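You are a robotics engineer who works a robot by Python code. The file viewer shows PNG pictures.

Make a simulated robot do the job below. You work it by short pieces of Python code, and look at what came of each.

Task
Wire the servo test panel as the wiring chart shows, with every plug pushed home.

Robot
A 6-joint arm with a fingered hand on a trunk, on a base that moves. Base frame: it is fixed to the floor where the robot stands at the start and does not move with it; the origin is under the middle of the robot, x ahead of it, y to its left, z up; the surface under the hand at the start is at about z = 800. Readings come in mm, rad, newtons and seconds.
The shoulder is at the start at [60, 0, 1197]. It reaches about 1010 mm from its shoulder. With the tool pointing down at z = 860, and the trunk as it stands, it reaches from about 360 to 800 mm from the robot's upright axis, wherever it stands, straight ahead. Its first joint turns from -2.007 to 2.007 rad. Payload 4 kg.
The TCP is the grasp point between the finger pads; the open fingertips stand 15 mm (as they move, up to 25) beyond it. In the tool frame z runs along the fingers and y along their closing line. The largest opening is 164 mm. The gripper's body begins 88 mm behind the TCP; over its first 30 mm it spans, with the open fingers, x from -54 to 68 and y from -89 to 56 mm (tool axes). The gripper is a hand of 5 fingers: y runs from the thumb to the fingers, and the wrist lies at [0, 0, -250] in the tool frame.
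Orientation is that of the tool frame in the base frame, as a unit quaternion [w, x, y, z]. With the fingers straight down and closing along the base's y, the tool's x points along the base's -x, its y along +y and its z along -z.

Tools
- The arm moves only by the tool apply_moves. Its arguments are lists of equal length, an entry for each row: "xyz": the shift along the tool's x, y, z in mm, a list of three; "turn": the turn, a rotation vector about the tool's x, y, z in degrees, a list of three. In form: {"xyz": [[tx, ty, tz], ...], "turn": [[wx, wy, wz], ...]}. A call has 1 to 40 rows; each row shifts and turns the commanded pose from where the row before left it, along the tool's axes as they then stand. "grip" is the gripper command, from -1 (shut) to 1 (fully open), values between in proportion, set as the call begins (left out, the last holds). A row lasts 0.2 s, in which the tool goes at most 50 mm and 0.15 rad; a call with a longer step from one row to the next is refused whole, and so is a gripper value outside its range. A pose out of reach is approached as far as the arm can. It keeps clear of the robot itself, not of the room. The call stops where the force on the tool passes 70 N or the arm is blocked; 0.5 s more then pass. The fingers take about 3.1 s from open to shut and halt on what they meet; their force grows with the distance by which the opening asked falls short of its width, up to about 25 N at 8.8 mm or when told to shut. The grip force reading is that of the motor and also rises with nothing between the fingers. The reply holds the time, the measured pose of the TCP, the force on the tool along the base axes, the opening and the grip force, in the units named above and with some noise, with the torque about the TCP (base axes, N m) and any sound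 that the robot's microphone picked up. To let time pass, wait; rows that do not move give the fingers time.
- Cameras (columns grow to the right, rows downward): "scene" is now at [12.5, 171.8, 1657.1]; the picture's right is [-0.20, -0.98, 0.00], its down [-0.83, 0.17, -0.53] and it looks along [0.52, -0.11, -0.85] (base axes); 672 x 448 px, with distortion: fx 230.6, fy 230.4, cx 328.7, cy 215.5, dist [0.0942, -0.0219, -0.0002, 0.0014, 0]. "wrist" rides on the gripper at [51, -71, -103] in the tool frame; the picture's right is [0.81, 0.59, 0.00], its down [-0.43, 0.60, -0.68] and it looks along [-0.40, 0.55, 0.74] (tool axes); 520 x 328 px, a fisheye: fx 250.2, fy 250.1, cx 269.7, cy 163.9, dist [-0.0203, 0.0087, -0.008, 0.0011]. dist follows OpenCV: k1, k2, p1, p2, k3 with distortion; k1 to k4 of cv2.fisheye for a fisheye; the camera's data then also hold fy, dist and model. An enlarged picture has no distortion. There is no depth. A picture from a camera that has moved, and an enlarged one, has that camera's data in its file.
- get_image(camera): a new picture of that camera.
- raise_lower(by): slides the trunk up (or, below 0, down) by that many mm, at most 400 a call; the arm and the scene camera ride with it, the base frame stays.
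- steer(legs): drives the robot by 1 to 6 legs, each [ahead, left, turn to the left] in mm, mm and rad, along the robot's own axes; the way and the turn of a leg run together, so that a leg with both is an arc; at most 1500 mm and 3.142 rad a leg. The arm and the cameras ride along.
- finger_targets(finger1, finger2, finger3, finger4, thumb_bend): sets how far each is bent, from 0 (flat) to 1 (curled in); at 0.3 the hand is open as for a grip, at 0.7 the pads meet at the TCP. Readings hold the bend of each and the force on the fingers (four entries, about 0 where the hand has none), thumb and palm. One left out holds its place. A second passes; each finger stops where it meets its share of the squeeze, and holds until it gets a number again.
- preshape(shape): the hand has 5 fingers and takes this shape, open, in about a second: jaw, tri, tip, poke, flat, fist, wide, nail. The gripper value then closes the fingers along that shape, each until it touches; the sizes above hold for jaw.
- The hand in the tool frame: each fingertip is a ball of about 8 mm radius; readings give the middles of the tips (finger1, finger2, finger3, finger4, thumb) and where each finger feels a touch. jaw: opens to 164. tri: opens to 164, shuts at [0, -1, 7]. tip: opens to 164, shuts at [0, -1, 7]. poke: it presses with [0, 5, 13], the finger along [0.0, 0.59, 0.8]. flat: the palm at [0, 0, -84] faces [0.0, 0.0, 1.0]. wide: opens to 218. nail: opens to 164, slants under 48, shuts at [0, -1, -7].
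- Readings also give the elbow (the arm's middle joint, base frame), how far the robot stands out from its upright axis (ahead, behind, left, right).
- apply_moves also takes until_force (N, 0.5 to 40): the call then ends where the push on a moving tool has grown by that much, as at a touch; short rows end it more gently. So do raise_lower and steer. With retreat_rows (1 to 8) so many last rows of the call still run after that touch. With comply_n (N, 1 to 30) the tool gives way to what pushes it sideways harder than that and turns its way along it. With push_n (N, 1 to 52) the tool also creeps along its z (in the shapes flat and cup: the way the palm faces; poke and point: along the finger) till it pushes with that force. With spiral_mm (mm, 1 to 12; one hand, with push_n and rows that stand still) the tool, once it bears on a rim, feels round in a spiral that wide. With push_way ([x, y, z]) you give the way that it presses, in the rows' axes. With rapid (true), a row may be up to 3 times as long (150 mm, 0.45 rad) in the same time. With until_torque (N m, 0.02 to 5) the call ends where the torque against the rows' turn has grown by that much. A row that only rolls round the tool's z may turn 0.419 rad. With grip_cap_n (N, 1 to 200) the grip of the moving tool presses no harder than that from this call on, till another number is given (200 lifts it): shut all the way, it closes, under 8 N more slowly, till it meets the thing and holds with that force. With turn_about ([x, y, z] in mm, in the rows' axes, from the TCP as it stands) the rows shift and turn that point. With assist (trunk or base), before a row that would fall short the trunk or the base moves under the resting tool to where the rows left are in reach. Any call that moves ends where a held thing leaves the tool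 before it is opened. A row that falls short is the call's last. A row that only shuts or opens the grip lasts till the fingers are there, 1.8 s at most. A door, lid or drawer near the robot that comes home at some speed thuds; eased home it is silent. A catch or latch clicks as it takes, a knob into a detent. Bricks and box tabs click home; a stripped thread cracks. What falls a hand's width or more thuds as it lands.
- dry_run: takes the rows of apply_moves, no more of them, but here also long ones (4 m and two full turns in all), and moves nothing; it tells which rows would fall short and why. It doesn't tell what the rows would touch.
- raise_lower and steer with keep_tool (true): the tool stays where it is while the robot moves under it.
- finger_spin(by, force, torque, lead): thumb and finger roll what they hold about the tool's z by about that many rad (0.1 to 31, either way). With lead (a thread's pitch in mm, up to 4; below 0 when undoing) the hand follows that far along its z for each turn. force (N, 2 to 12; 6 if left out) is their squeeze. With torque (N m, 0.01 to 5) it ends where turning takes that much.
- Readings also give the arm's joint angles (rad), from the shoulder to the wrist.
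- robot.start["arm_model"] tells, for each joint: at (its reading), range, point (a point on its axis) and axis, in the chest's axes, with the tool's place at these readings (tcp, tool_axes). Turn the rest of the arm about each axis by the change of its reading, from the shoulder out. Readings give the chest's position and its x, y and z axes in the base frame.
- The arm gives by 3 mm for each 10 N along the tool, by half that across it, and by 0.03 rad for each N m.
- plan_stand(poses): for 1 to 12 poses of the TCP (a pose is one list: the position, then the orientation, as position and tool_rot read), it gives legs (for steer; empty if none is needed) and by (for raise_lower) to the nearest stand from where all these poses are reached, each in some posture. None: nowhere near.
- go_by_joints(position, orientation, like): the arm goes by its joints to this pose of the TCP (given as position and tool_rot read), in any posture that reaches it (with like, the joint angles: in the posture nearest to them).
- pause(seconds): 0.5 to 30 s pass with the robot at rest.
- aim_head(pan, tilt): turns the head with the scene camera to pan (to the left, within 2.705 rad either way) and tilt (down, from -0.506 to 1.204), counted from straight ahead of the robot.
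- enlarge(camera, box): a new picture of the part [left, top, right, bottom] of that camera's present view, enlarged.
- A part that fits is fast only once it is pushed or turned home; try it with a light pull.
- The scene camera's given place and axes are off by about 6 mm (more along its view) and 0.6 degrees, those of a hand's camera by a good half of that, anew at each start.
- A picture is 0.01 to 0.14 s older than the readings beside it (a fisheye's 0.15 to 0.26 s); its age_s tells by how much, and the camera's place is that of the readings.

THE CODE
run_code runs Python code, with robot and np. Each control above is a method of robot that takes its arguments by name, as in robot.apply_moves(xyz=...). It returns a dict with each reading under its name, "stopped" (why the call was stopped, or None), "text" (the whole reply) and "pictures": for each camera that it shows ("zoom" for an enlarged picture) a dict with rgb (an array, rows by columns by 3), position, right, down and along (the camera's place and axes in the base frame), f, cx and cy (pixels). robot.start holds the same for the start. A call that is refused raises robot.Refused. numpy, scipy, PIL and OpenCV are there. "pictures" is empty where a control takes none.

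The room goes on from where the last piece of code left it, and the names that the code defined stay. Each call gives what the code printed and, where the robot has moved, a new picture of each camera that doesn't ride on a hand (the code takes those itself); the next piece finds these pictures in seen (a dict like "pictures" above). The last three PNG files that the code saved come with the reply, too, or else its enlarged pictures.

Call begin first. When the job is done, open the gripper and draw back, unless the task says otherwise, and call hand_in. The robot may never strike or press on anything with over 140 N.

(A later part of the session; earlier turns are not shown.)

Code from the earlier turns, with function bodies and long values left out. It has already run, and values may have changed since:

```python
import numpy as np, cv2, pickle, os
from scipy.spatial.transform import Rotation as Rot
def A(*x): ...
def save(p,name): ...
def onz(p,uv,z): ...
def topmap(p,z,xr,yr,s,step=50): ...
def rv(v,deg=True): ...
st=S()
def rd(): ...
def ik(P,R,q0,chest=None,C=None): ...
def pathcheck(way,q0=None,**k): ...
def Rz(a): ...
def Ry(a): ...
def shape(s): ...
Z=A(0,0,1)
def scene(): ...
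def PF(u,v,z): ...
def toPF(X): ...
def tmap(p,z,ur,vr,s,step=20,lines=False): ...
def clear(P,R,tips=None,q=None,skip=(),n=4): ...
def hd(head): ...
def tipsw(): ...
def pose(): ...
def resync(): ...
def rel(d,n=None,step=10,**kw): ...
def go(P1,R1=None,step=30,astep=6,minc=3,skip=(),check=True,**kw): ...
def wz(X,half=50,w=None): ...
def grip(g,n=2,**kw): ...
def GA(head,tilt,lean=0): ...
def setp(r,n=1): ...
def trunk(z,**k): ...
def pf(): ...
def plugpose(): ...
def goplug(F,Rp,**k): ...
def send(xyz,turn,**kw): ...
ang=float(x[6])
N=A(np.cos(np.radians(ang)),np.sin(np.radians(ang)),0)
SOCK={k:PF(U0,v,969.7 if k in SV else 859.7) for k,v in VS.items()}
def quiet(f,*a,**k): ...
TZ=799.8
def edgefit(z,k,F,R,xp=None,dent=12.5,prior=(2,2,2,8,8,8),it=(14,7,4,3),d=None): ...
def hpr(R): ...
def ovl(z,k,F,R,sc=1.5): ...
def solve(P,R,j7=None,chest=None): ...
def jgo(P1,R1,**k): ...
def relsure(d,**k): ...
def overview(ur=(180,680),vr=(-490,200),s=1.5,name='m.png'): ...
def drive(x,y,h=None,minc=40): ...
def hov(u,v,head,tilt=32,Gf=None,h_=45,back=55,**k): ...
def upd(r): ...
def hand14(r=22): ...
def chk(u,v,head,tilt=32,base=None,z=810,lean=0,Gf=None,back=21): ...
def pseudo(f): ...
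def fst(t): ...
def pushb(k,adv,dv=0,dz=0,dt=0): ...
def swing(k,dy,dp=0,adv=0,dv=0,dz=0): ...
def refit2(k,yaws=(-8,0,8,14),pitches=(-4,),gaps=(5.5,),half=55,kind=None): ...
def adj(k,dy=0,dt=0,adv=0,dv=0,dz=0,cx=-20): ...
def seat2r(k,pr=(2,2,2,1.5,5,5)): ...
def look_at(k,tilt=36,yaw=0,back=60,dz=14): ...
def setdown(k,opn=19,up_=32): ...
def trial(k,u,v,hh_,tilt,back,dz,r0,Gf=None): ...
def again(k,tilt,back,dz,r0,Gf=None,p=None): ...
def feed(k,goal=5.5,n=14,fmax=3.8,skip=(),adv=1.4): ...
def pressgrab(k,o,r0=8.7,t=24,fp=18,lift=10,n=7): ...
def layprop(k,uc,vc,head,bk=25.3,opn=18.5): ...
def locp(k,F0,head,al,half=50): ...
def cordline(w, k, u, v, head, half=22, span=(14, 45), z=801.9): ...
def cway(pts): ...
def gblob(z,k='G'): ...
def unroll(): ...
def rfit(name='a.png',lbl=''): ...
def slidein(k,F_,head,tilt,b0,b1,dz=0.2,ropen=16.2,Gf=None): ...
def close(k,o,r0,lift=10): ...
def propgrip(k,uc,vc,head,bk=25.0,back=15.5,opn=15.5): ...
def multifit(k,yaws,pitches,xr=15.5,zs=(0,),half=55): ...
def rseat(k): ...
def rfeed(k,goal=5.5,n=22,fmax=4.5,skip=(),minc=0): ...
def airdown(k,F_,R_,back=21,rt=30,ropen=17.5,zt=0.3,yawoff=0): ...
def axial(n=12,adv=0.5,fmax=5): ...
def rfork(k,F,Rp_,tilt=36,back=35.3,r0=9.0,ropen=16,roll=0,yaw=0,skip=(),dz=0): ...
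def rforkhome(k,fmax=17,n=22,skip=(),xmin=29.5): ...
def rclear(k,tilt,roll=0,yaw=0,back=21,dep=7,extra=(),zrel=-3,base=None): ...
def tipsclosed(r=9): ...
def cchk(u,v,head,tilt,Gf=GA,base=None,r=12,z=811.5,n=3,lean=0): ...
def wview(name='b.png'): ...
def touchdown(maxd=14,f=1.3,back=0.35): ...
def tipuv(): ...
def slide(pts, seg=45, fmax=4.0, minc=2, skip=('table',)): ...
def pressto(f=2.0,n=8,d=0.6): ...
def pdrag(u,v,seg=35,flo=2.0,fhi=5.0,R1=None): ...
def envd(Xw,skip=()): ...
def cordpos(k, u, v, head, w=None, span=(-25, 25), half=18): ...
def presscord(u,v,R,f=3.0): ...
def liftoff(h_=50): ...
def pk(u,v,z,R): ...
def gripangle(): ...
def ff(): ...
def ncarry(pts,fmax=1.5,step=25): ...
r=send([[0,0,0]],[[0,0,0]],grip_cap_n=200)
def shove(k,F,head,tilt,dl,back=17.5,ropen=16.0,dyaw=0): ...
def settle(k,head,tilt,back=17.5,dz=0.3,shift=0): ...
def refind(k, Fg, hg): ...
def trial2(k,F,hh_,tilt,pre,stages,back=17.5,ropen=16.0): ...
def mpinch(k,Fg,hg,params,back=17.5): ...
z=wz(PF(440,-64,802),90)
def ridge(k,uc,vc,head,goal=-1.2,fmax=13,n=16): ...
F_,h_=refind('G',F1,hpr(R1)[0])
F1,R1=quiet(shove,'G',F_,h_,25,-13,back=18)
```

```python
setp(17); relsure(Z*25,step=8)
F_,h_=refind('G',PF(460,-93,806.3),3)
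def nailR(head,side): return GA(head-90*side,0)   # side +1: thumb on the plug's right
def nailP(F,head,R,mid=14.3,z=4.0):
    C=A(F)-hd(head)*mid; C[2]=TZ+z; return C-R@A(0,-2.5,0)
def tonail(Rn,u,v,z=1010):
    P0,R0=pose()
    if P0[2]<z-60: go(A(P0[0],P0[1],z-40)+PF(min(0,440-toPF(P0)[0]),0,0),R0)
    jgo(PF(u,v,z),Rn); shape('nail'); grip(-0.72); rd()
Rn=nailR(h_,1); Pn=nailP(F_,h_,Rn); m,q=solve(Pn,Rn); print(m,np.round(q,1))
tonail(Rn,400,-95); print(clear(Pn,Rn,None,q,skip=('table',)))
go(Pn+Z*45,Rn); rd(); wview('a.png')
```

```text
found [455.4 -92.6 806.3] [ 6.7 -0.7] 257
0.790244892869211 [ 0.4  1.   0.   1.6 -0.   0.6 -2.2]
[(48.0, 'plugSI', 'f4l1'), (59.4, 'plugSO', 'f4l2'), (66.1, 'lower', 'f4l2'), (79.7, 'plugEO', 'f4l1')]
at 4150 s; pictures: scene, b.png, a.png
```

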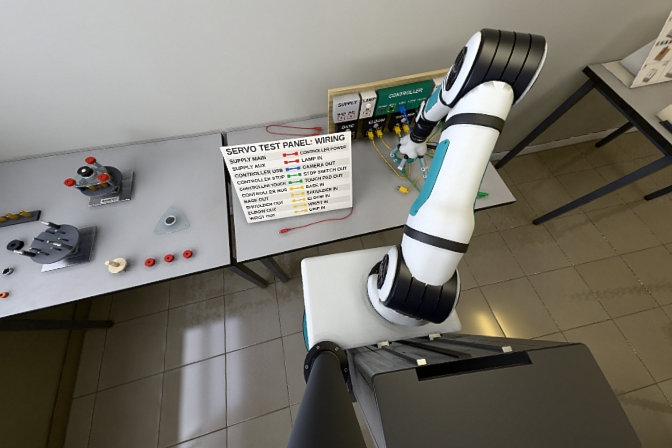

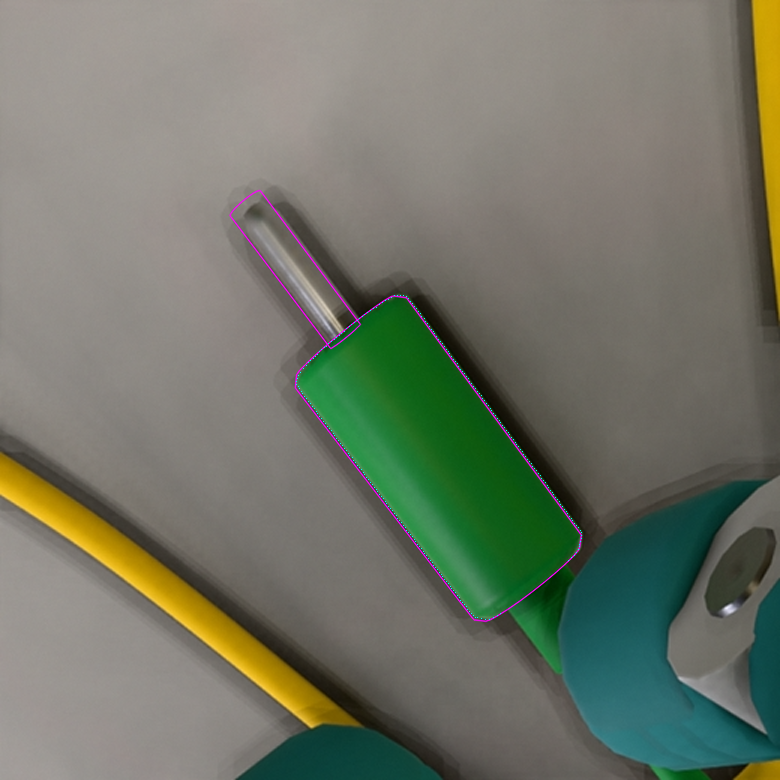

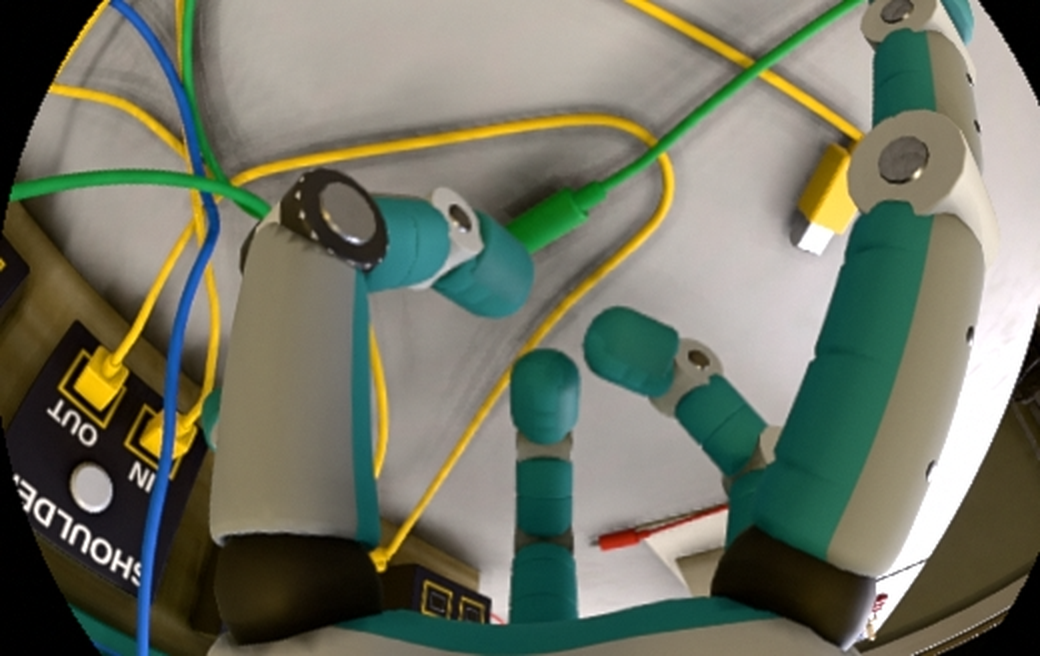

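```python
z0=[[0,0,0]]
def ngrab(k,F,head,Rn,mid=13.0,lift=3):
    Pn=nailP(F,head,Rn,mid)
    go(Pn+Z*14,Rn,step=8,skip=('table',)); r=quiet(go,Pn,Rn,step=3,check=False,until_force=4)
    send(z0*6,z0*6,push_n=3); zs=[round(toPF(t)[2]-TZ,1) for t in tipsw()]
    send(z0*8,z0*8,grip=-1,grip_cap_n=5,push_n=3); P,R=pose()
    st.k=k; Rp=Rz(ang+head); st.Rh=R.T@Rp; st.Fh=R.T@(A(F)-P)
    send([[0,0,-8]]*lift,z0*lift); rd()
    print('nail',r['stopped'],zs,st.r['width'],st.r['finger forces'],st.r.get('touch'))
    return min(ff())>1
def nfit(name='a.png'):
    P,R=pose(); t=st.r['fingertips']; y=(t[4][1]+(t[1][1]+t[2][1])/2)/2; zc=(t[4][2]+(t[1][2]+t[2][2])/2)/2
    F0=P+R@A(st.Fh[0],y,zc); R0=R@st.Rh; z=wz(F0-R0[:,0]*10,55)
    F1,R1,inf=edgefit(z,st.k,F0,R0,prior=(3,1,1,0.01,4,4))
    print('nfit',np.round(R.T@(F1-P),1),np.round(hpr(R1)[:2],1),inf['n'],round(inf['rms'],3))
    if inf['n']>50 and np.linalg.norm(F1-F0)<5: st.Fh=R.T@(F1-P); st.Rh=R.T@R1; unroll()
    if name: save(ovl(z,st.k,F1,R1),name)
ok=ngrab('G',F_,h_,Rn); nfit()
```

```text
nail None [np.float64(11.0), np.float64(8.4), np.float64(7.8), np.float64(10.4), np.float64(8.1)] 11.2 [0.0, 2.6, 2.8, 0.0, 5.1, 0.0] [None, [7.2, 5.0, -6.3], [-6.8, 5.6, -7.5], None, [0.5, -6.5, -7.0]]
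nfit [-12.6  -1.   -5.8] [ 7.1 -1.8] 87 0.031
at 4158 s; pictures: scene, a.png
```

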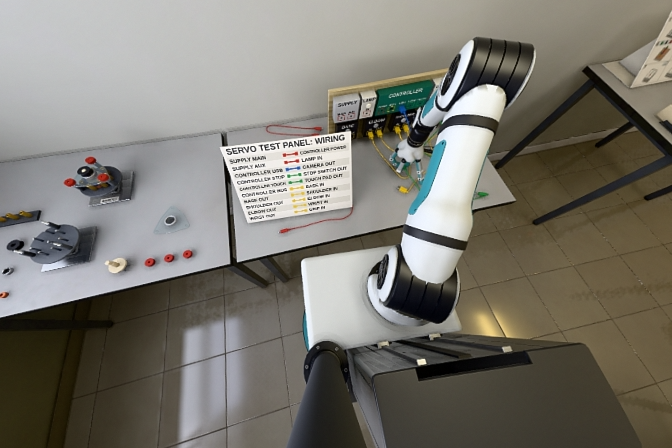

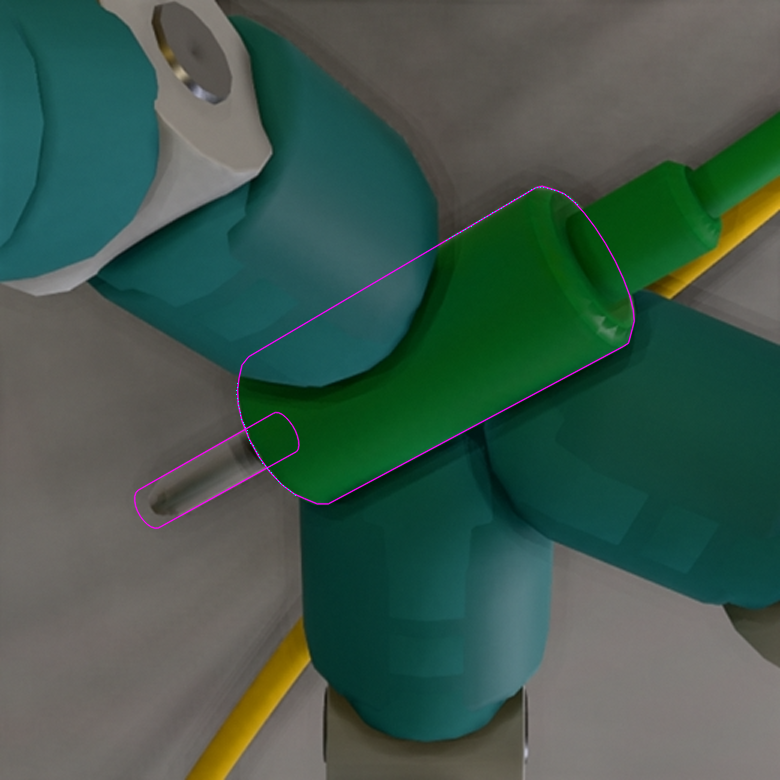

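```python
goplug(PF(440,-110,900),Rz(ang+15),step=15); rd()
w=wview('b.png'); save(tmap(w,802,(180,520),(-420,0),2.6,20,True),'a.png')
```

```text
at 4160 s; pictures: scene, b.png, a.png
```

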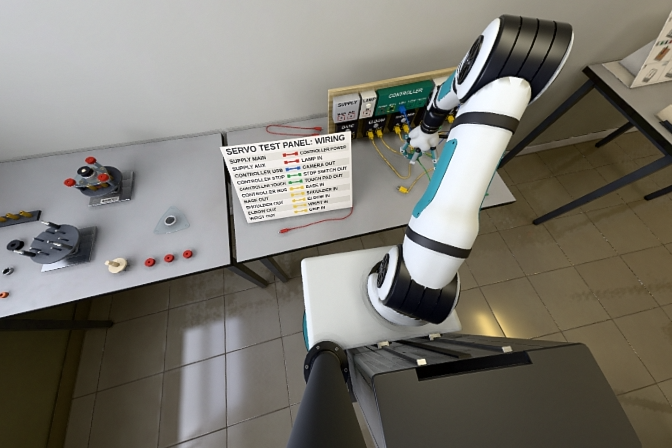

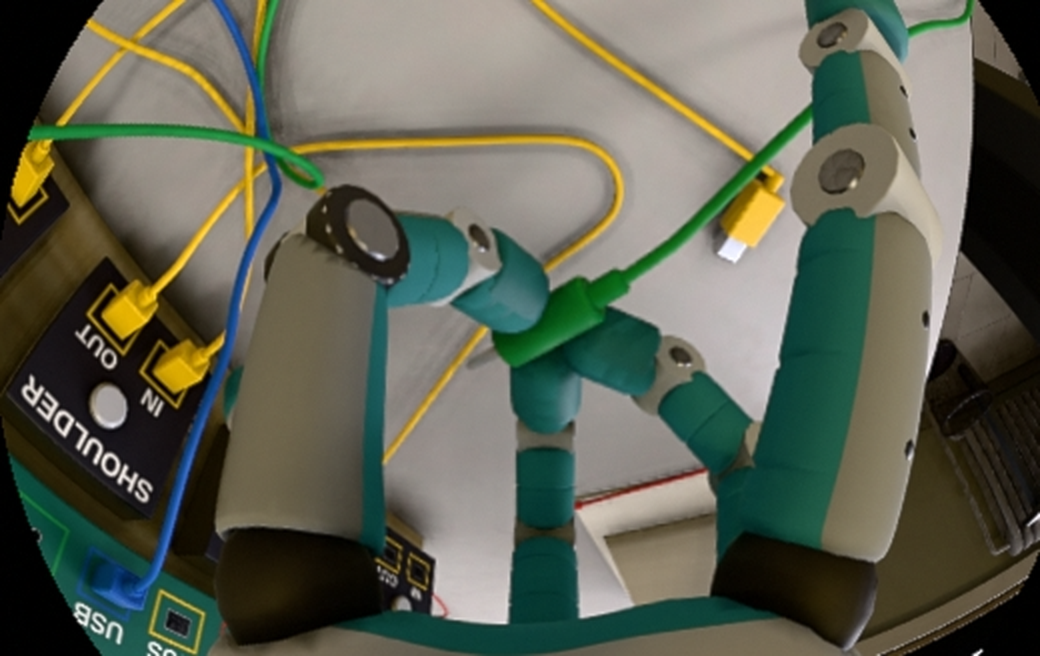

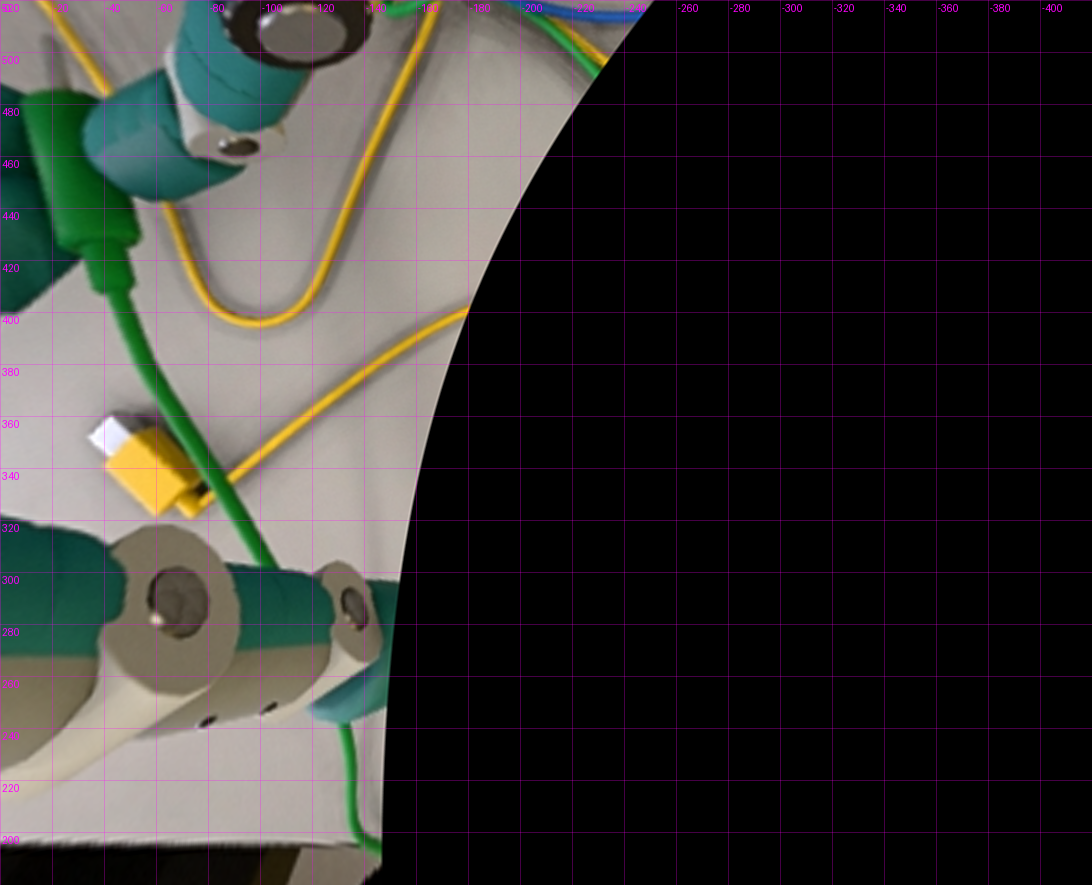

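```python
def pcarry(pts,fmax=1.5,step=20):
    for u,v,z,hh_ in pts:
        r=quiet(goplug,PF(u,v,z),Rz(ang+hh_),step=step,astep=5); rd(); f=toPF(st.r['mean force'])
        print((u,v,z,hh_),r['stopped'] or '',np.round(f,1),ff(),np.round(st.r['joint angles'][5:],1))
        if np.linalg.norm(f)>fmax or max(ff())<2: return False
    return True
ok=pcarry([(380,-160,980,5),(330,-240,1020,-15)]); trunk(1400)
ok=ok and pcarry([(310,-300,1320,-40),(320,-150,1330,-60),(320,10,1330,-70)])
w=wview(); p=scene()
```

```text
(380, -160, 980, 5)  [-0.3  0.4 -0.5] [2.6, 2.8, 5.0] [ 0.8 -2.3]
(330, -240, 1020, -15)  [-0.   0.2 -0.2] [2.7, 3.0, 5.0] [ 0.9 -2.1]
trunk None [-128.1, 184.2, 1399.6]
(310, -300, 1320, -40)  [ 0.3  0.4 -0.3] [2.5, 3.0, 5.0] [ 1.2 -1.8]
(320, -150, 1330, -60)  [ 0.4  0.1 -0.4] [3.0, 3.2, 5.8] [ 1.1 -1.3]
(320, 10, 1330, -70)  [-0.2  0.1  0.1] [2.7, 3.0, 5.6] [ 1.1 -0.8]
at 4178 s; pictures: scene, b.png
```

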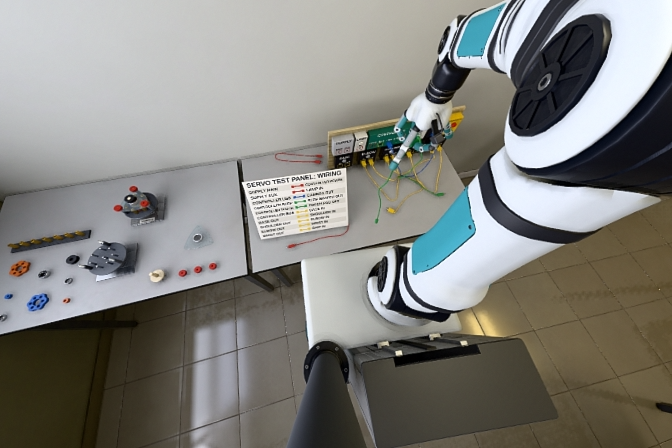

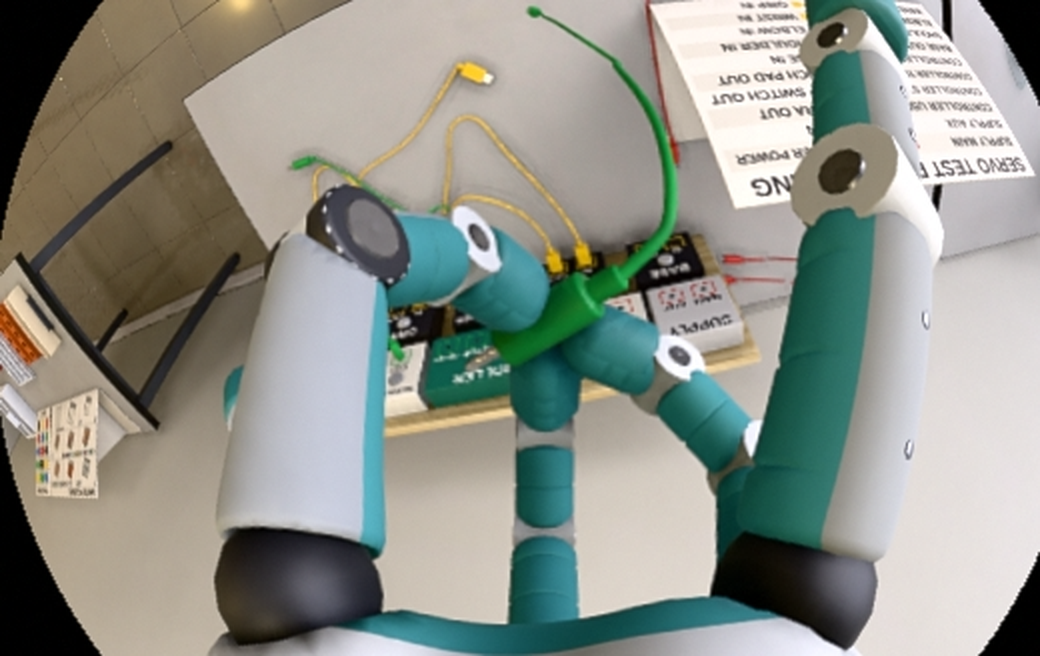

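```python
ok=pcarry([(290,20,1262,-82),(288,-70,1195,-88),(285,-200,1080,-90)],step=15)
if ok: trunk(1330)
ok=ok and pcarry([(283,-345,930,-90),(282,-440,850,-90)],step=15)
w=wview(); save(tmap(w,799.8,(170,420),(-520,-200),3.2,10,True),'a.png'); overview(ur=(170,560),vr=(-520,200),s=1.4)
```

```text
(290, 20, 1262, -82)  [ 0.1  0.2 -0.3] [2.6, 3.4, 5.6] [ 0.9 -0.6]
(288, -70, 1195, -88)  [-0.1 -0.  -0.3] [2.8, 3.4, 5.6] [ 0.7 -0.7]
(285, -200, 1080, -90)  [-0.1 -0.1 -0.4] [2.6, 3.0, 5.4] [ 0.6 -0.9]
trunk None [-128.0, 184.4, 1327.9]
(283, -345, 930, -90)  [-0.1  0.3  0.4] [2.6, 3.4, 5.5] [ 0.7 -1. ]
(282, -440, 850, -90)  [ 0.   0.2 -0.2] [2.8, 3.5, 5.6] [ 1.  -1.1]
at 4200 s; pictures: scene, b.png, a.png, m.png
```

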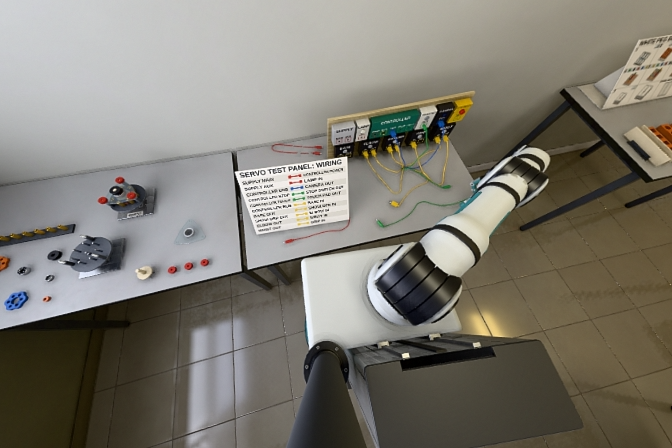

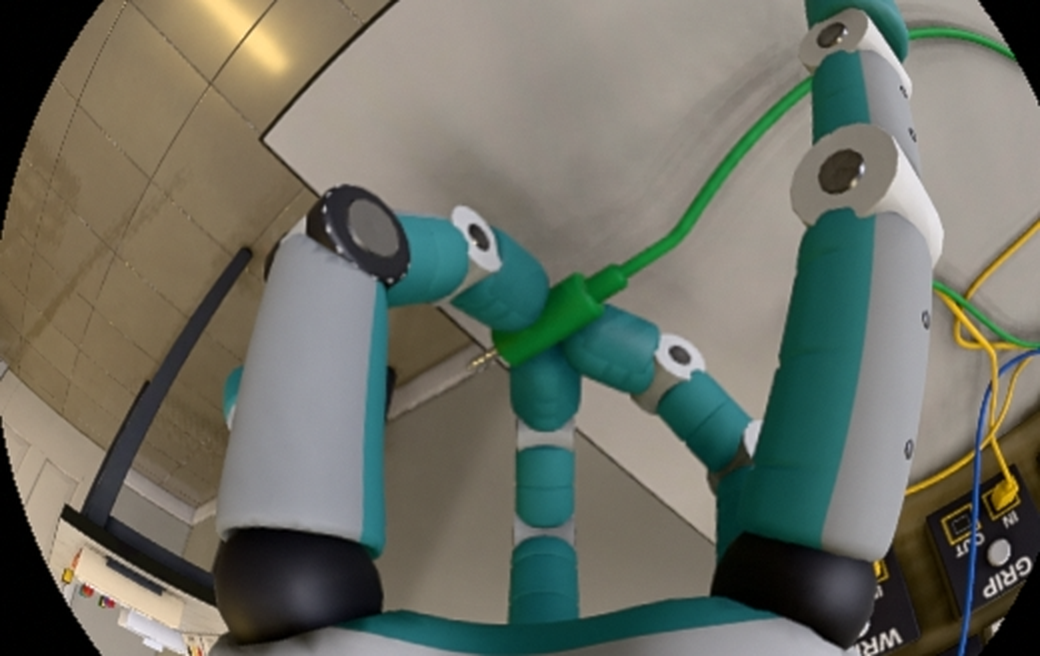

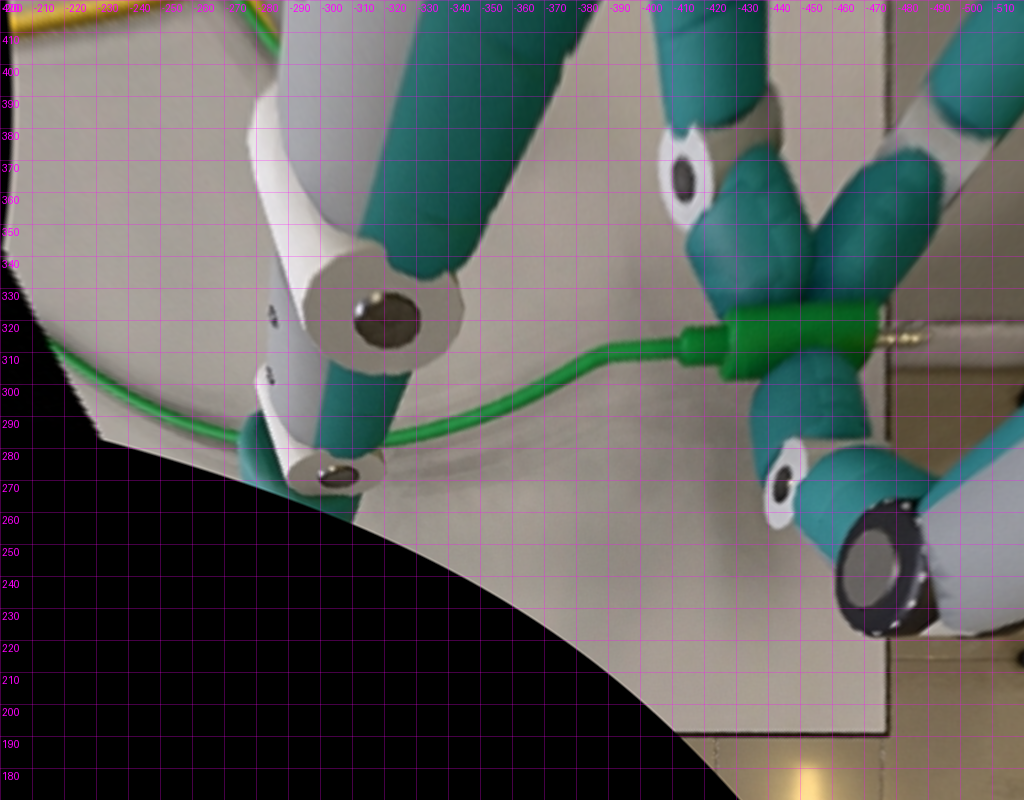

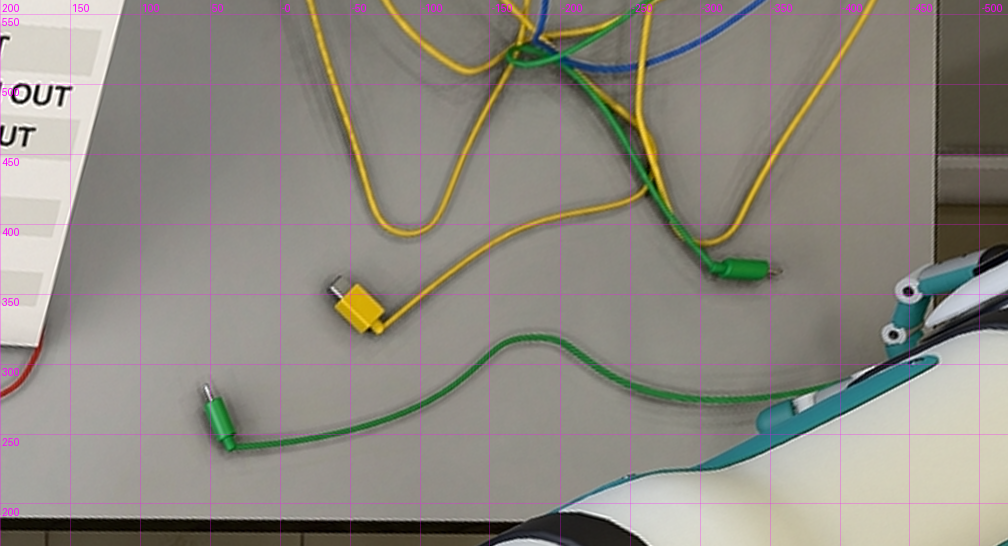

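```python
ok=pcarry([(286,-518,822,-90),(286,-501,818,-90)],step=8)
r=quiet(goplug,PF(286,-501,807),Rz(ang-90),step=2,check=False,until_force=6); rd(); print(r['stopped'],toPF(plugpose()[0]),st.r['mean force'],st.r['finger forces'])
send(z0*2,z0*2,grip=-0.66,grip_cap_n=200); rd()
relsure(Z*45,step=10); rd()
z=wz(PF(286,-490,806),75); save(tmap(z,806,(240,340),(-530,-430),7,10,True),'a.png'); wview()
```

```text
Traceback (most recent call last):
  File "code421", line 1, in <module>
    ok=pcarry([(286,-518,822,-90),(286,-501,818,-90)],step=8)
  File "code419", line 3, in pcarry
    r=quiet(goplug,PF(u,v,z),Rz(ang+hh_),step=step,astep=5); rd(); f=toPF(st.r['mean force'])
  File "code62", line 5, in quiet
    with contextlib.redirect_stdout(b): r=f(*a,**k)
                                          ~^^^^^^^^
Exception: path bad {'q': array([ 1.04,  1.79,  0.  ,  0.21,  0.01,  1.07, -1.12]), 'margin': 0.17, 'err': 48.9, 'dq': 0.42, 'clear': (11.0, 'table', 'f2l1')}
at 4200 s; pictures: none, as the robot has not moved
```

```python
trunk(1180,keep_tool=True); print(toPF(plugpose()[0]),ff())
ok=pcarry([(286,-518,822,-90),(286,-501,818,-90)],step=8)
r=quiet(goplug,PF(286,-501,807),Rz(ang-90),step=2,check=False,until_force=6); rd(); print(r['stopped'],toPF(plugpose()[0]),st.r['mean force'],st.r['finger forces'])
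send(z0*2,z0*2,grip=-0.66,grip_cap_n=200); rd()
relsure(Z*45,step=10); rd()
z=wz(PF(286,-490,806),75); save(tmap(z,806,(240,340),(-530,-430),7,10,True),'a.png'); wview()
```

```text
trunk None [-128.3, 183.6, 1181.7]
[ 279.54 -438.89  849.93] [2.7, 3.0, 5.4]
Traceback (most recent call last):
  File "code422", line 2, in <module>
    ok=pcarry([(286,-518,822,-90),(286,-501,818,-90)],step=8)
  File "code419", line 3, in pcarry
    r=quiet(goplug,PF(u,v,z),Rz(ang+hh_),step=step,astep=5); rd(); f=toPF(st.r['mean force'])
  File "code62", line 5, in quiet
    with contextlib.redirect_stdout(b): r=f(*a,**k)
                                          ~^^^^^^^^
Exception: path bad {'q': array([ 1.04,  1.61,  0.  ,  0.21,  0.01,  1.31, -1.12]), 'margin': 0.07, 'err': 21.8, 'dq': 0.28, 'clear': (11.0, 'table', 'f2l1')}
at 4203 s; pictures: scene
```

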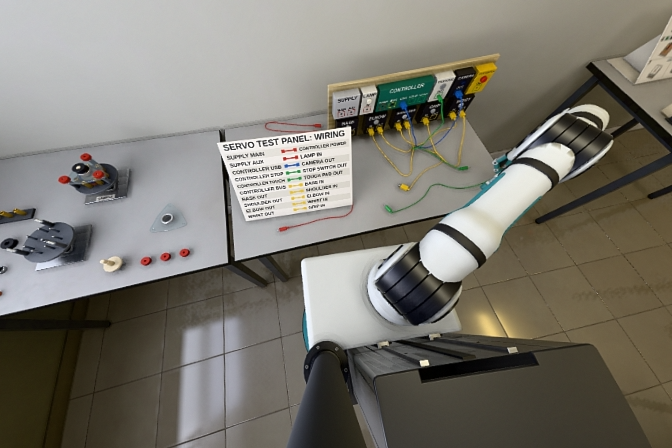

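```python
r=upd(robot.steer(legs=[[-5,-250,0]],keep_tool=True)); rd(); resync(); print(r['stopped'],st.r['robot x, y, heading'],toPF(plugpose()[0]),ff(),st.r['joint angles'])
ok=pcarry([(286,-518,822,-90),(286,-501,818,-90)],step=8)
r=quiet(goplug,PF(286,-501,807),Rz(ang-90),step=2,check=False,until_force=6); rd(); print(r['stopped'],toPF(plugpose()[0]),st.r['mean force'],st.r['finger forces'])
send(z0*2,z0*2,grip=-0.66,grip_cap_n=200); rd()
relsure(Z*45,step=10); rd()
z=wz(PF(286,-490,806),75); save(tmap(z,806,(240,340),(-530,-430),7,10,True),'a.png'); wview()
```

```text
None [-129.3, -61.3, 0.019] [ 281.4  -436.35  850.93] [2.5, 3.4, 5.2] [0.733, 0.747, 0.0, 1.82, 0.038, 0.604, -0.843]
(286, -518, 822, -90)  [-0.2 -0.3 -0.2] [2.7, 3.2, 5.5] [ 0.7 -0.9]
(286, -501, 818, -90)  [ 0.3 -0.1  0.1] [2.7, 3.5, 5.7] [ 0.7 -0.9]
None [ 286.01 -500.97  807.07] [0.25, 0.23, 0.97] [0.8, 2.8, 3.3, 0.1, 5.7, 0.0]
at 4220 s; pictures: scene, a.png, b.png
```

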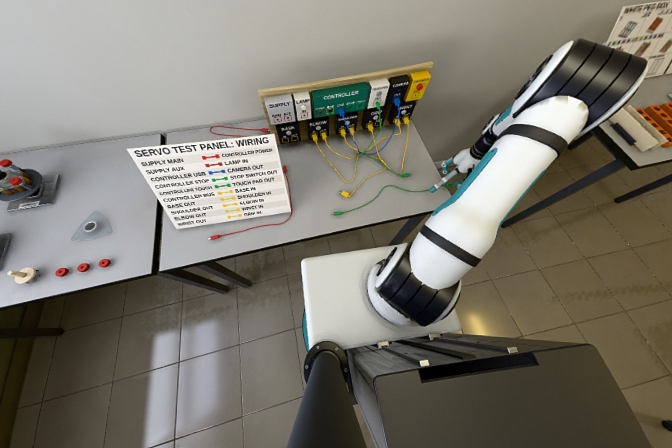

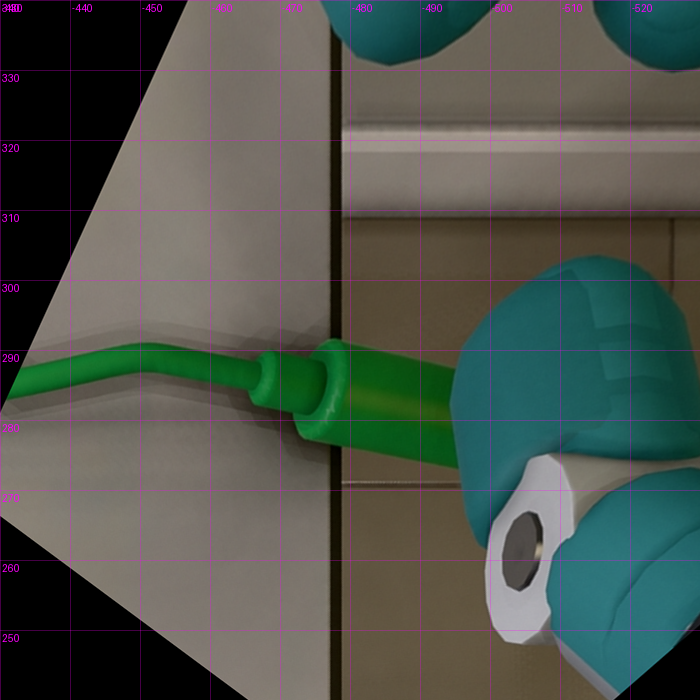

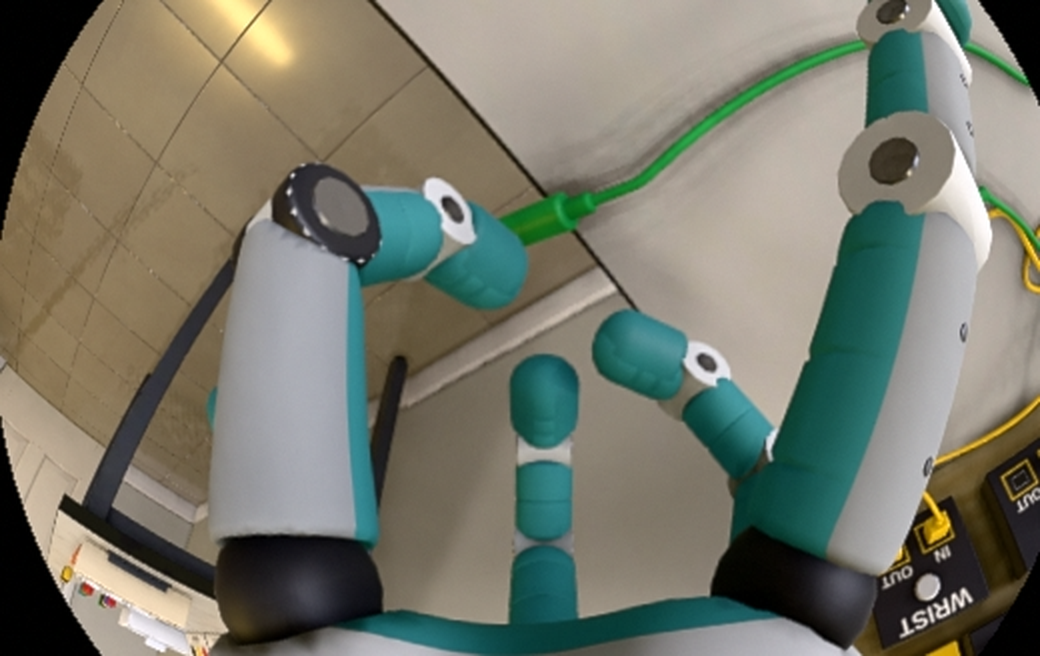

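```python
rel(Z*140,step=30); hand14(17.5)
for b in ((-130,-340,1100),(-130,-340,1200),(-130,-440,1150),(-130,-250,1150)):
    print(b,[rclear('STOP',30,roll=ro,base=b,back=19,zrel=-1,dep=dp)[0] for ro,dp in ((20,7),(20,-70),(0,-150))],rclear('STOP',30,roll=20,base=b,back=19,zrel=-1)[1],chk(281,-501,-100,25,base=b,back=19)[:2])
```

```text
(-130, -340, 1100) [-0.03, 0.07, 0.52] [(7.0, 'plugUSB', 'f4l2'), (12.9, 'upper', 'f5l0'), (35.6, 'lower', 'f1l2')] (0.37, array([ 0.02,  0.5 ,  0.  ,  2.2 , -0.8 ,  0.63, -0.8 ]))
(-130, -340, 1200) [0.28, 0.68, 0.5] [(7.0, 'plugUSB', 'f4l2'), (12.9, 'upper', 'f5l0'), (35.6, 'lower', 'f1l2')] (0.45, array([ 0.02,  0.78,  0.  ,  2.12, -1.04,  0.51, -0.51]))
(-130, -440, 1150) [0.03, -0.0, 0.7] [(7.0, 'plugUSB', 'f4l2'), (12.9, 'upper', 'f5l0'), (35.6, 'lower', 'f1l2')] (0.44, array([-0.22,  0.66,  0.  ,  2.13, -0.74,  0.64, -0.59]))
(-130, -250, 1150) [0.4, 0.61, 0.38] [(7.0, 'plugUSB', 'f4l2'), (12.9, 'upper', 'f5l0'), (35.6, 'lower', 'f1l2')] (0.43, array([ 0.24,  0.65,  0.  ,  2.14, -1.02,  0.51, -0.77]))
at 4230 s; pictures: scene
```

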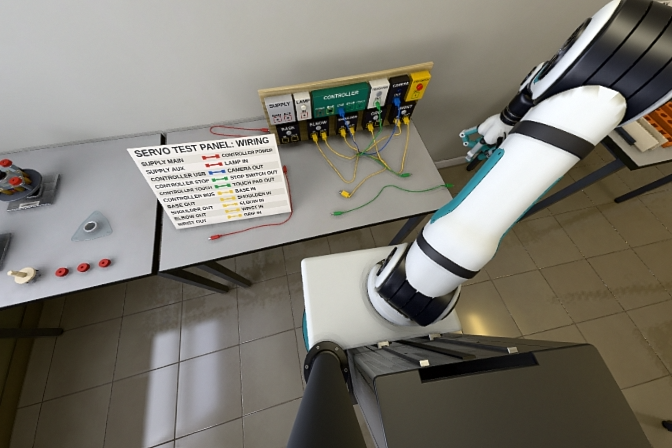

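```python
print(pseudo(pathcheck))
def simpath(poses,base,j7=None,n=8):
    ch=A(base); m,q=solve(*poses[0],chest=ch); mm=[]; 
    if q is None: return None
    for (P0,R0),(P1,R1) in zip(poses[:-1],poses[1:]):
        w_=Rot.from_matrix(R0.T@R1).as_rotvec(); mseg=9; dq=0; s6=9
        for i in range(1,n+1):
            q2,e,m=ik(P0+(P1-P0)*i/n,R0@rv(w_*i/n,False),q,chest=ch); dq=max(dq,abs(A(q2)-q).max()); q=A(q2); mseg=min(mseg,m if e<2 else -9); s6=min(s6,abs(q[5]))
        mm.append((round(mseg,2),round(dq,2),round(s6,2)))
    return mm,np.round(q,1)
def hp(F,head,tilt,roll=0,back=19):
    R=rv(hd(head)*roll)@GA(head,tilt); return A(F)-hd(head)*back-R@A(0,-4,6.5),R
T=SOCK['STOP']
for b in ((-130,-61,1200),(-130,-150,1200),(-130,-250,1150),(-130,-250,1250),(-130,-340,1200),(-130,-340,1280)):
    ps=[hp(PF(281,-501,806),-100,27),hp(PF(330,-400,900),-70,30),hp(PF(450,-200,970),-20,30,10),hp(T-N*80,0,30,20),hp(T-N*7,0,30,20)]
    print(b,simpath(ps,b))
```

```text
q0 JNN A st .r 'joint angles' [] ()1 J q0 =>q, way 0 [] unpack_s =>P0, R0 9 =>worst 0 =>e 0 =>dq
  way 1 None binary_s get_iter for_iter unpack_s =>P1, R1 end_for
  Rot .from_matrix|self R0 .T R1 @ ()1 .as_rotvec|self ()0 =>w max 1 int np .ceil|self max np .linalg .norm|self P1, P0 - ()1 30 / np .linalg .norm|self w ()1 0.12 / ()2 ()1 ()1 ()2 =>n
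  range 1 n 1 + ()2 get_iter for_iter =>i end_for
  ik P0, P1 P0 - i * n / + R0 Rot .from_rotvec|self w, i * n / ()1 .as_matrix|self ()0 @ q tup3 map0 k dict_mer ()1 unpack_s =>q2, er =>m
  max dq np .abs|self q2, q - ()1 .max|self ()0 ()2 =>dq, q2 =>q min worst m ()2 =>worst max e, er ()2 =>e J
  P1, R1 =>R0, P0 J
  q round worst 3 ()2 round e 2 ()2 round dq 2 ()2 tup4 ret 
(-130, -61, 1200) ([(0.38, np.float64(0.06), np.float64(0.33)), (-1.8, np.float64(1.02), np.float64(0.05)), (-2.27, np.float64(0.13), np.float64(0.19)), (-2.43, np.float64(0.03), np.float64(0.51))], array([ 0.2,  0.7,  0. ,  1.7, -5.3,  0.5,  2.1]))
(-130, -150, 1200) ([(0.29, np.float64(0.05), np.float64(0.41)), (-0.91, np.float64(1.21), np.float64(0.05)), (-2.16, np.float64(0.61), np.float64(0.08)), (-2.4, np.float64(0.04), np.float64(0.4))], array([ 0.1,  0.7,  0. ,  1.7, -5.3,  0.4,  2.2]))
(-130, -250, 1150) ([(0.24, np.float64(0.05), np.float64(0.53)), (0.23, np.float64(0.29), np.float64(0.15)), (-0.92, np.float64(0.44), np.float64(0.11)), (-0.89, np.float64(0.04), np.float64(0.34))], array([-0.1,  0.6,  0. ,  1.7,  0.8,  0.4, -3.7]))
(-130, -250, 1250) ([(0.31, np.float64(0.04), np.float64(0.48)), (0.27, np.float64(0.23), np.float64(0.17)), (-1.78, np.float64(0.41), np.float64(0.12)), (-2.24, np.float64(0.06), np.float64(0.28))], array([-0.1,  0.8,  0. ,  1.7, -5.1,  0.3,  2.2]))
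(-130, -340, 1200) ([(0.31, np.float64(0.04), np.float64(0.54)), (0.31, np.float64(0.09), np.float64(0.21)), (-0.96, np.float64(1.12), np.float64(0.04)), (-0.9, np.float64(0.06), np.float64(0.2))], array([-0.3,  0.7,  0. ,  1.6,  0.8,  0.3, -3.6]))
(-130, -340, 1280) ([(0.39, np.float64(0.04), np.float64(0.5)), (0.37, np.float64(0.13), np.float64(0.24)), (-1.51, np.float64(0.43), np.float64(0.12)), (-2.24, np.float64(0.1), np.float64(0.19))], array([-0.3,  0.9,  0. ,  1.6, -5.1,  0.2,  2.3]))
at 4230 s; pictures: none, as the robot has not moved
```

```python
for b in ((-130,-480,1050),(-130,-560,1050),(-130,-560,1150),(-130,-640,1100)):
    ps=[hp(PF(281,-501,806),-100,27),hp(PF(330,-400,900),-70,30),hp(PF(450,-200,970),-20,30,10),hp(T-N*80,0,30,20),hp(T-N*7,0,30,20)]
    o=simpath(ps,b); print(b,'STOP',None if o is None else ([tuple(float(x) for x in s) for s in o[0]],o[1]))
    S_=SOCK['SS']; ps=[hp(PF(281,-501,806),-100,27),hp(PF(330,-450,900),-70,33),hp(PF(450,-420,970),-20,33),hp(S_-N*80,0,33),hp(S_-N*7,0,33)]
    o=simpath(ps,b); print(b,'SS',None if o is None else ([tuple(float(x) for x in s) for s in o[0]],o[1]))
robot.aim_head(pan=-0.9,tilt=1.0); rd(); p=scene()
save(topmap(p,0,(-700,900),(-1500,-100),0.6,100),'a.png')
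```

```text
(-130, -480, 1050) STOP ([(0.44, 0.04, 0.88), (0.47, 0.13, 0.62), (0.32, 0.15, 0.44), (0.25, 0.04, 0.45)], array([-0.5,  0.7,  0. ,  1.3,  0.1,  0.6, -2.7]))
(-130, -480, 1050) SS ([(0.43, 0.04, 0.88), (0.42, 0.19, 0.53), (0.09, 0.12, 0.42), (0.03, 0.04, 0.43)], array([-0.2,  0.5,  0. ,  1.6, -0.1,  0.5, -3. ]))
(-130, -560, 1050) STOP ([(0.34, 0.05, 0.97), (0.37, 0.12, 0.73), (0.54, 0.13, 0.51), (0.44, 0.05, 0.52)], array([-0.6,  0.8,  0. ,  1.1,  0. ,  0.6, -2.6]))
(-130, -560, 1050) SS ([(0.37, 0.04, 0.97), (0.41, 0.16, 0.63), (0.36, 0.11, 0.47), (0.25, 0.04, 0.48)], array([-0.3,  0.6,  0. ,  1.5, -0.2,  0.6, -2.8]))
(-130, -560, 1150) STOP ([(0.51, 0.04, 0.8), (0.54, 0.12, 0.57), (0.56, 0.18, 0.32), (0.43, 0.05, 0.34)], array([-0.6,  0.9,  0. ,  1.1,  0. ,  0.5, -2.6]))
(-130, -560, 1150) SS ([(0.53, 0.04, 0.8), (0.52, 0.14, 0.47), (0.55, 0.16, 0.28), (0.37, 0.04, 0.29)], array([-0.3,  0.7,  0. ,  1.5, -0.3,  0.4, -2.6]))
(-130, -640, 1100) STOP ([(0.32, 0.05, 0.98), (0.34, 0.12, 0.77), (0.69, 0.12, 0.53), (0.58, 0.07, 0.54)], array([-0.7,  1.1,  0. ,  0.8, -0.1,  0.7, -2.4]))
(-130, -640, 1100) SS ([(0.35, 0.04, 0.98), (0.39, 0.14, 0.65), (0.64, 0.11, 0.46), (0.47, 0.04, 0.47)], array([-0.4,  0.7,  0. ,  1.4, -0.4,  0.5, -2.5]))
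at 4232 s; pictures: scene, a.png
```

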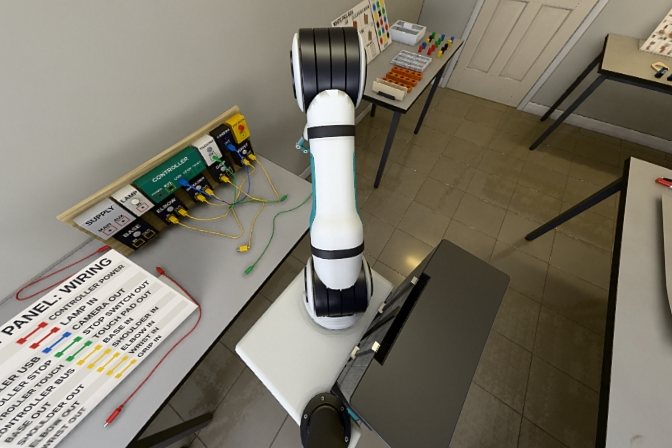

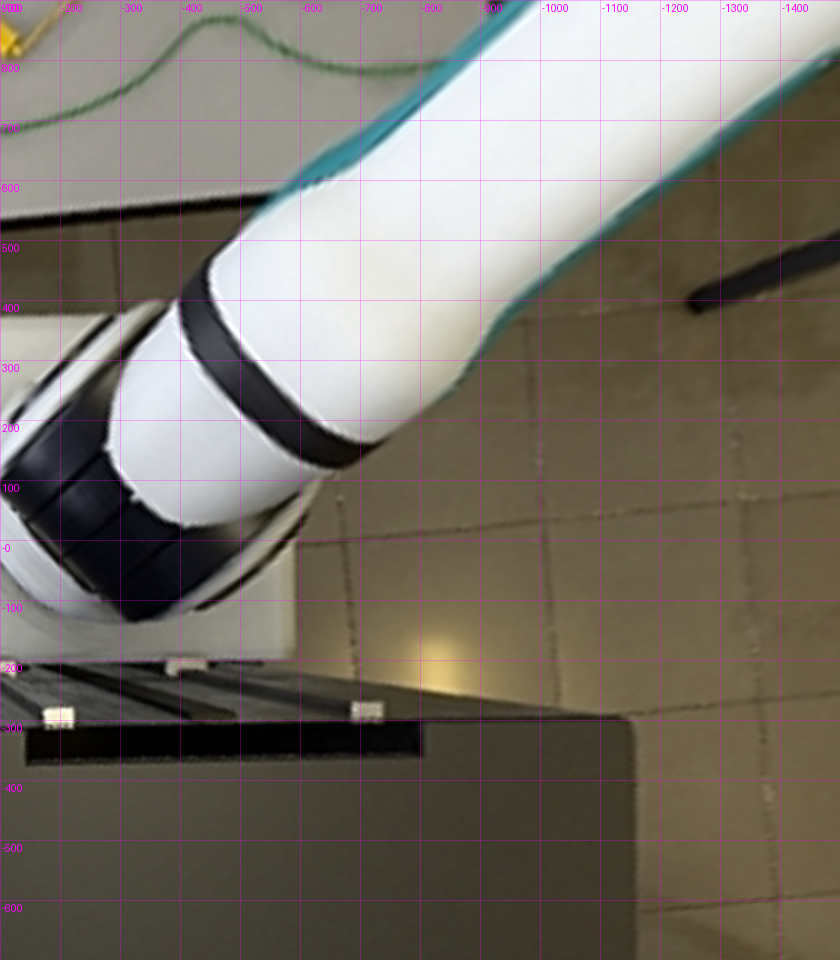

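```python
print(np.round(onz(p,(632,158),800)),np.round(onz(p,(604,440),800)),np.round(onz(p,(528,238),0)),np.round(onz(p,(378,186),0)),np.round(onz(p,(405,110),800)))
print(st.r['stands out'])
```

```text
[ -683. -1490.   800.] [-763. -274.  800.] [ -766. -1548.    -0.] [  380. -1278.     0.] [  322. -1207.   800.]
[536.0, 339.0, 308.0, 472.0]
at 4232 s; pictures: none, as the robot has not moved
```

```python
jgo(PF(340,-80,1080),GA(-90,20)); drive(-130,-560); trunk(1110); robot.aim_head(pan=0.45,tilt=1.05); rd()
print(toPF(pose()[0]))
hov(281,-501,-100,tilt=27,h_=35,back=45)
z=wz(PF(283,-488,805),55); X=onz(z,gblob(z,'G'),805); print(toPF(X))
best=None
for dh in (0,-8,8):
  for pt in (0,12):
    F1,R1,inf=edgefit(z,'G',X+hd(-100+dh)*14,Rz(ang-100+dh)@Ry(pt),prior=(5,5,3,0.01,10,10),it=(24,14,7,4,3))
    print(np.round(toPF(F1),1),np.round(hpr(R1)[:2],1),inf['n'],round(inf['rms'],3))
    if best is None or inf['n']-1000*inf['rms']>best[0]: best=(inf['n']-1000*inf['rms'],F1,R1)
_,F1,R1=best; save(ovl(z,'G',F1,R1),'a.png')
```

```text
drive None [-129.9, -567.0, 0.014]
trunk None [-128.5, -564.7, 1111.6]
[ 287.63 -581.6  1008.86]
[ 282.07 -486.1   805.  ]
[ 282.4 -500.5  797.2] [-92.7  17.2] 220 0.023
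[ 282.4 -500.5  797.2] [-92.7  17.1] 221 0.024
[ 282.4 -500.5  797.2] [-92.7  17.1] 220 0.022
[ 282.4 -500.5  797.3] [-92.7  17. ] 219 0.024
[ 282.4 -500.5  797.4] [-92.6  17.3] 220 0.021
[ 282.4 -500.5  797.4] [-92.6  17.3] 220 0.022
at 4247 s; pictures: scene, a.png
```

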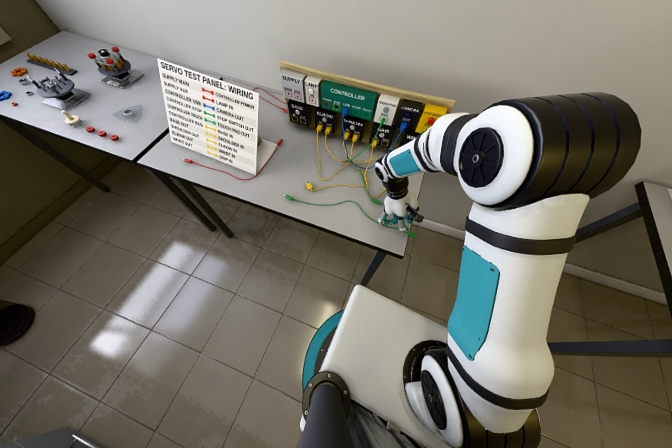

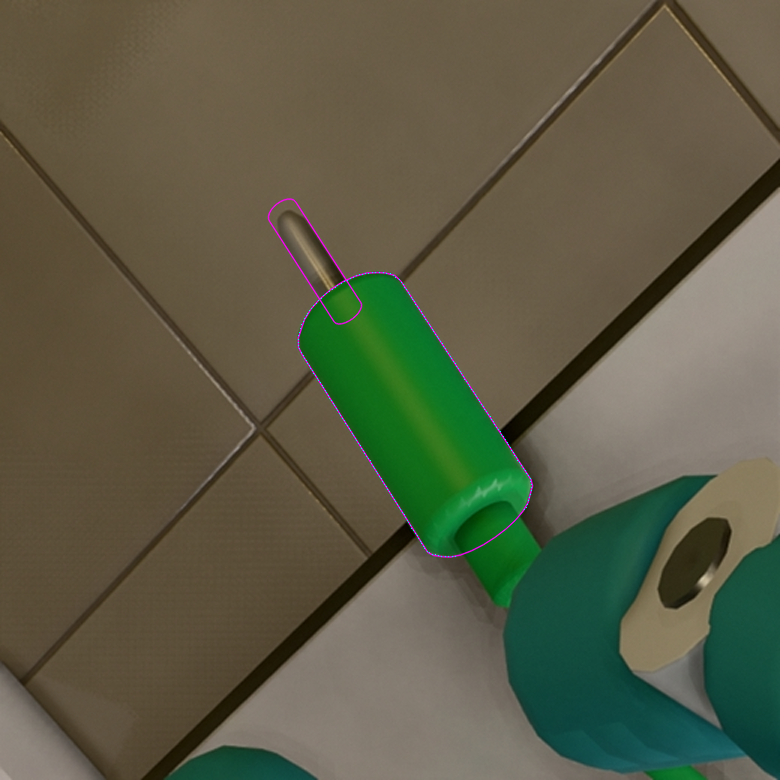

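```python
e=hpr(R1); R1=Rz(ang+e[0])@Ry(e[1])
o=airdown('G',F1,R1,back=16.5,rt=33,ropen=17,zt=-0.3)
```

```text
pre [16.3  0.9 -2.8] [-93.   16.5] 283 (0.0, 0.1)
pre [16.2  0.  -0.8] [-92.9  16.6] 286 (0.0, 0.0)
at [16.6  0.2 -0.2] [-93.   16.6] 290 (0.2, 0.0) [-0.09, -0.03, -0.08]
at 4254 s; pictures: scene, a.png
```

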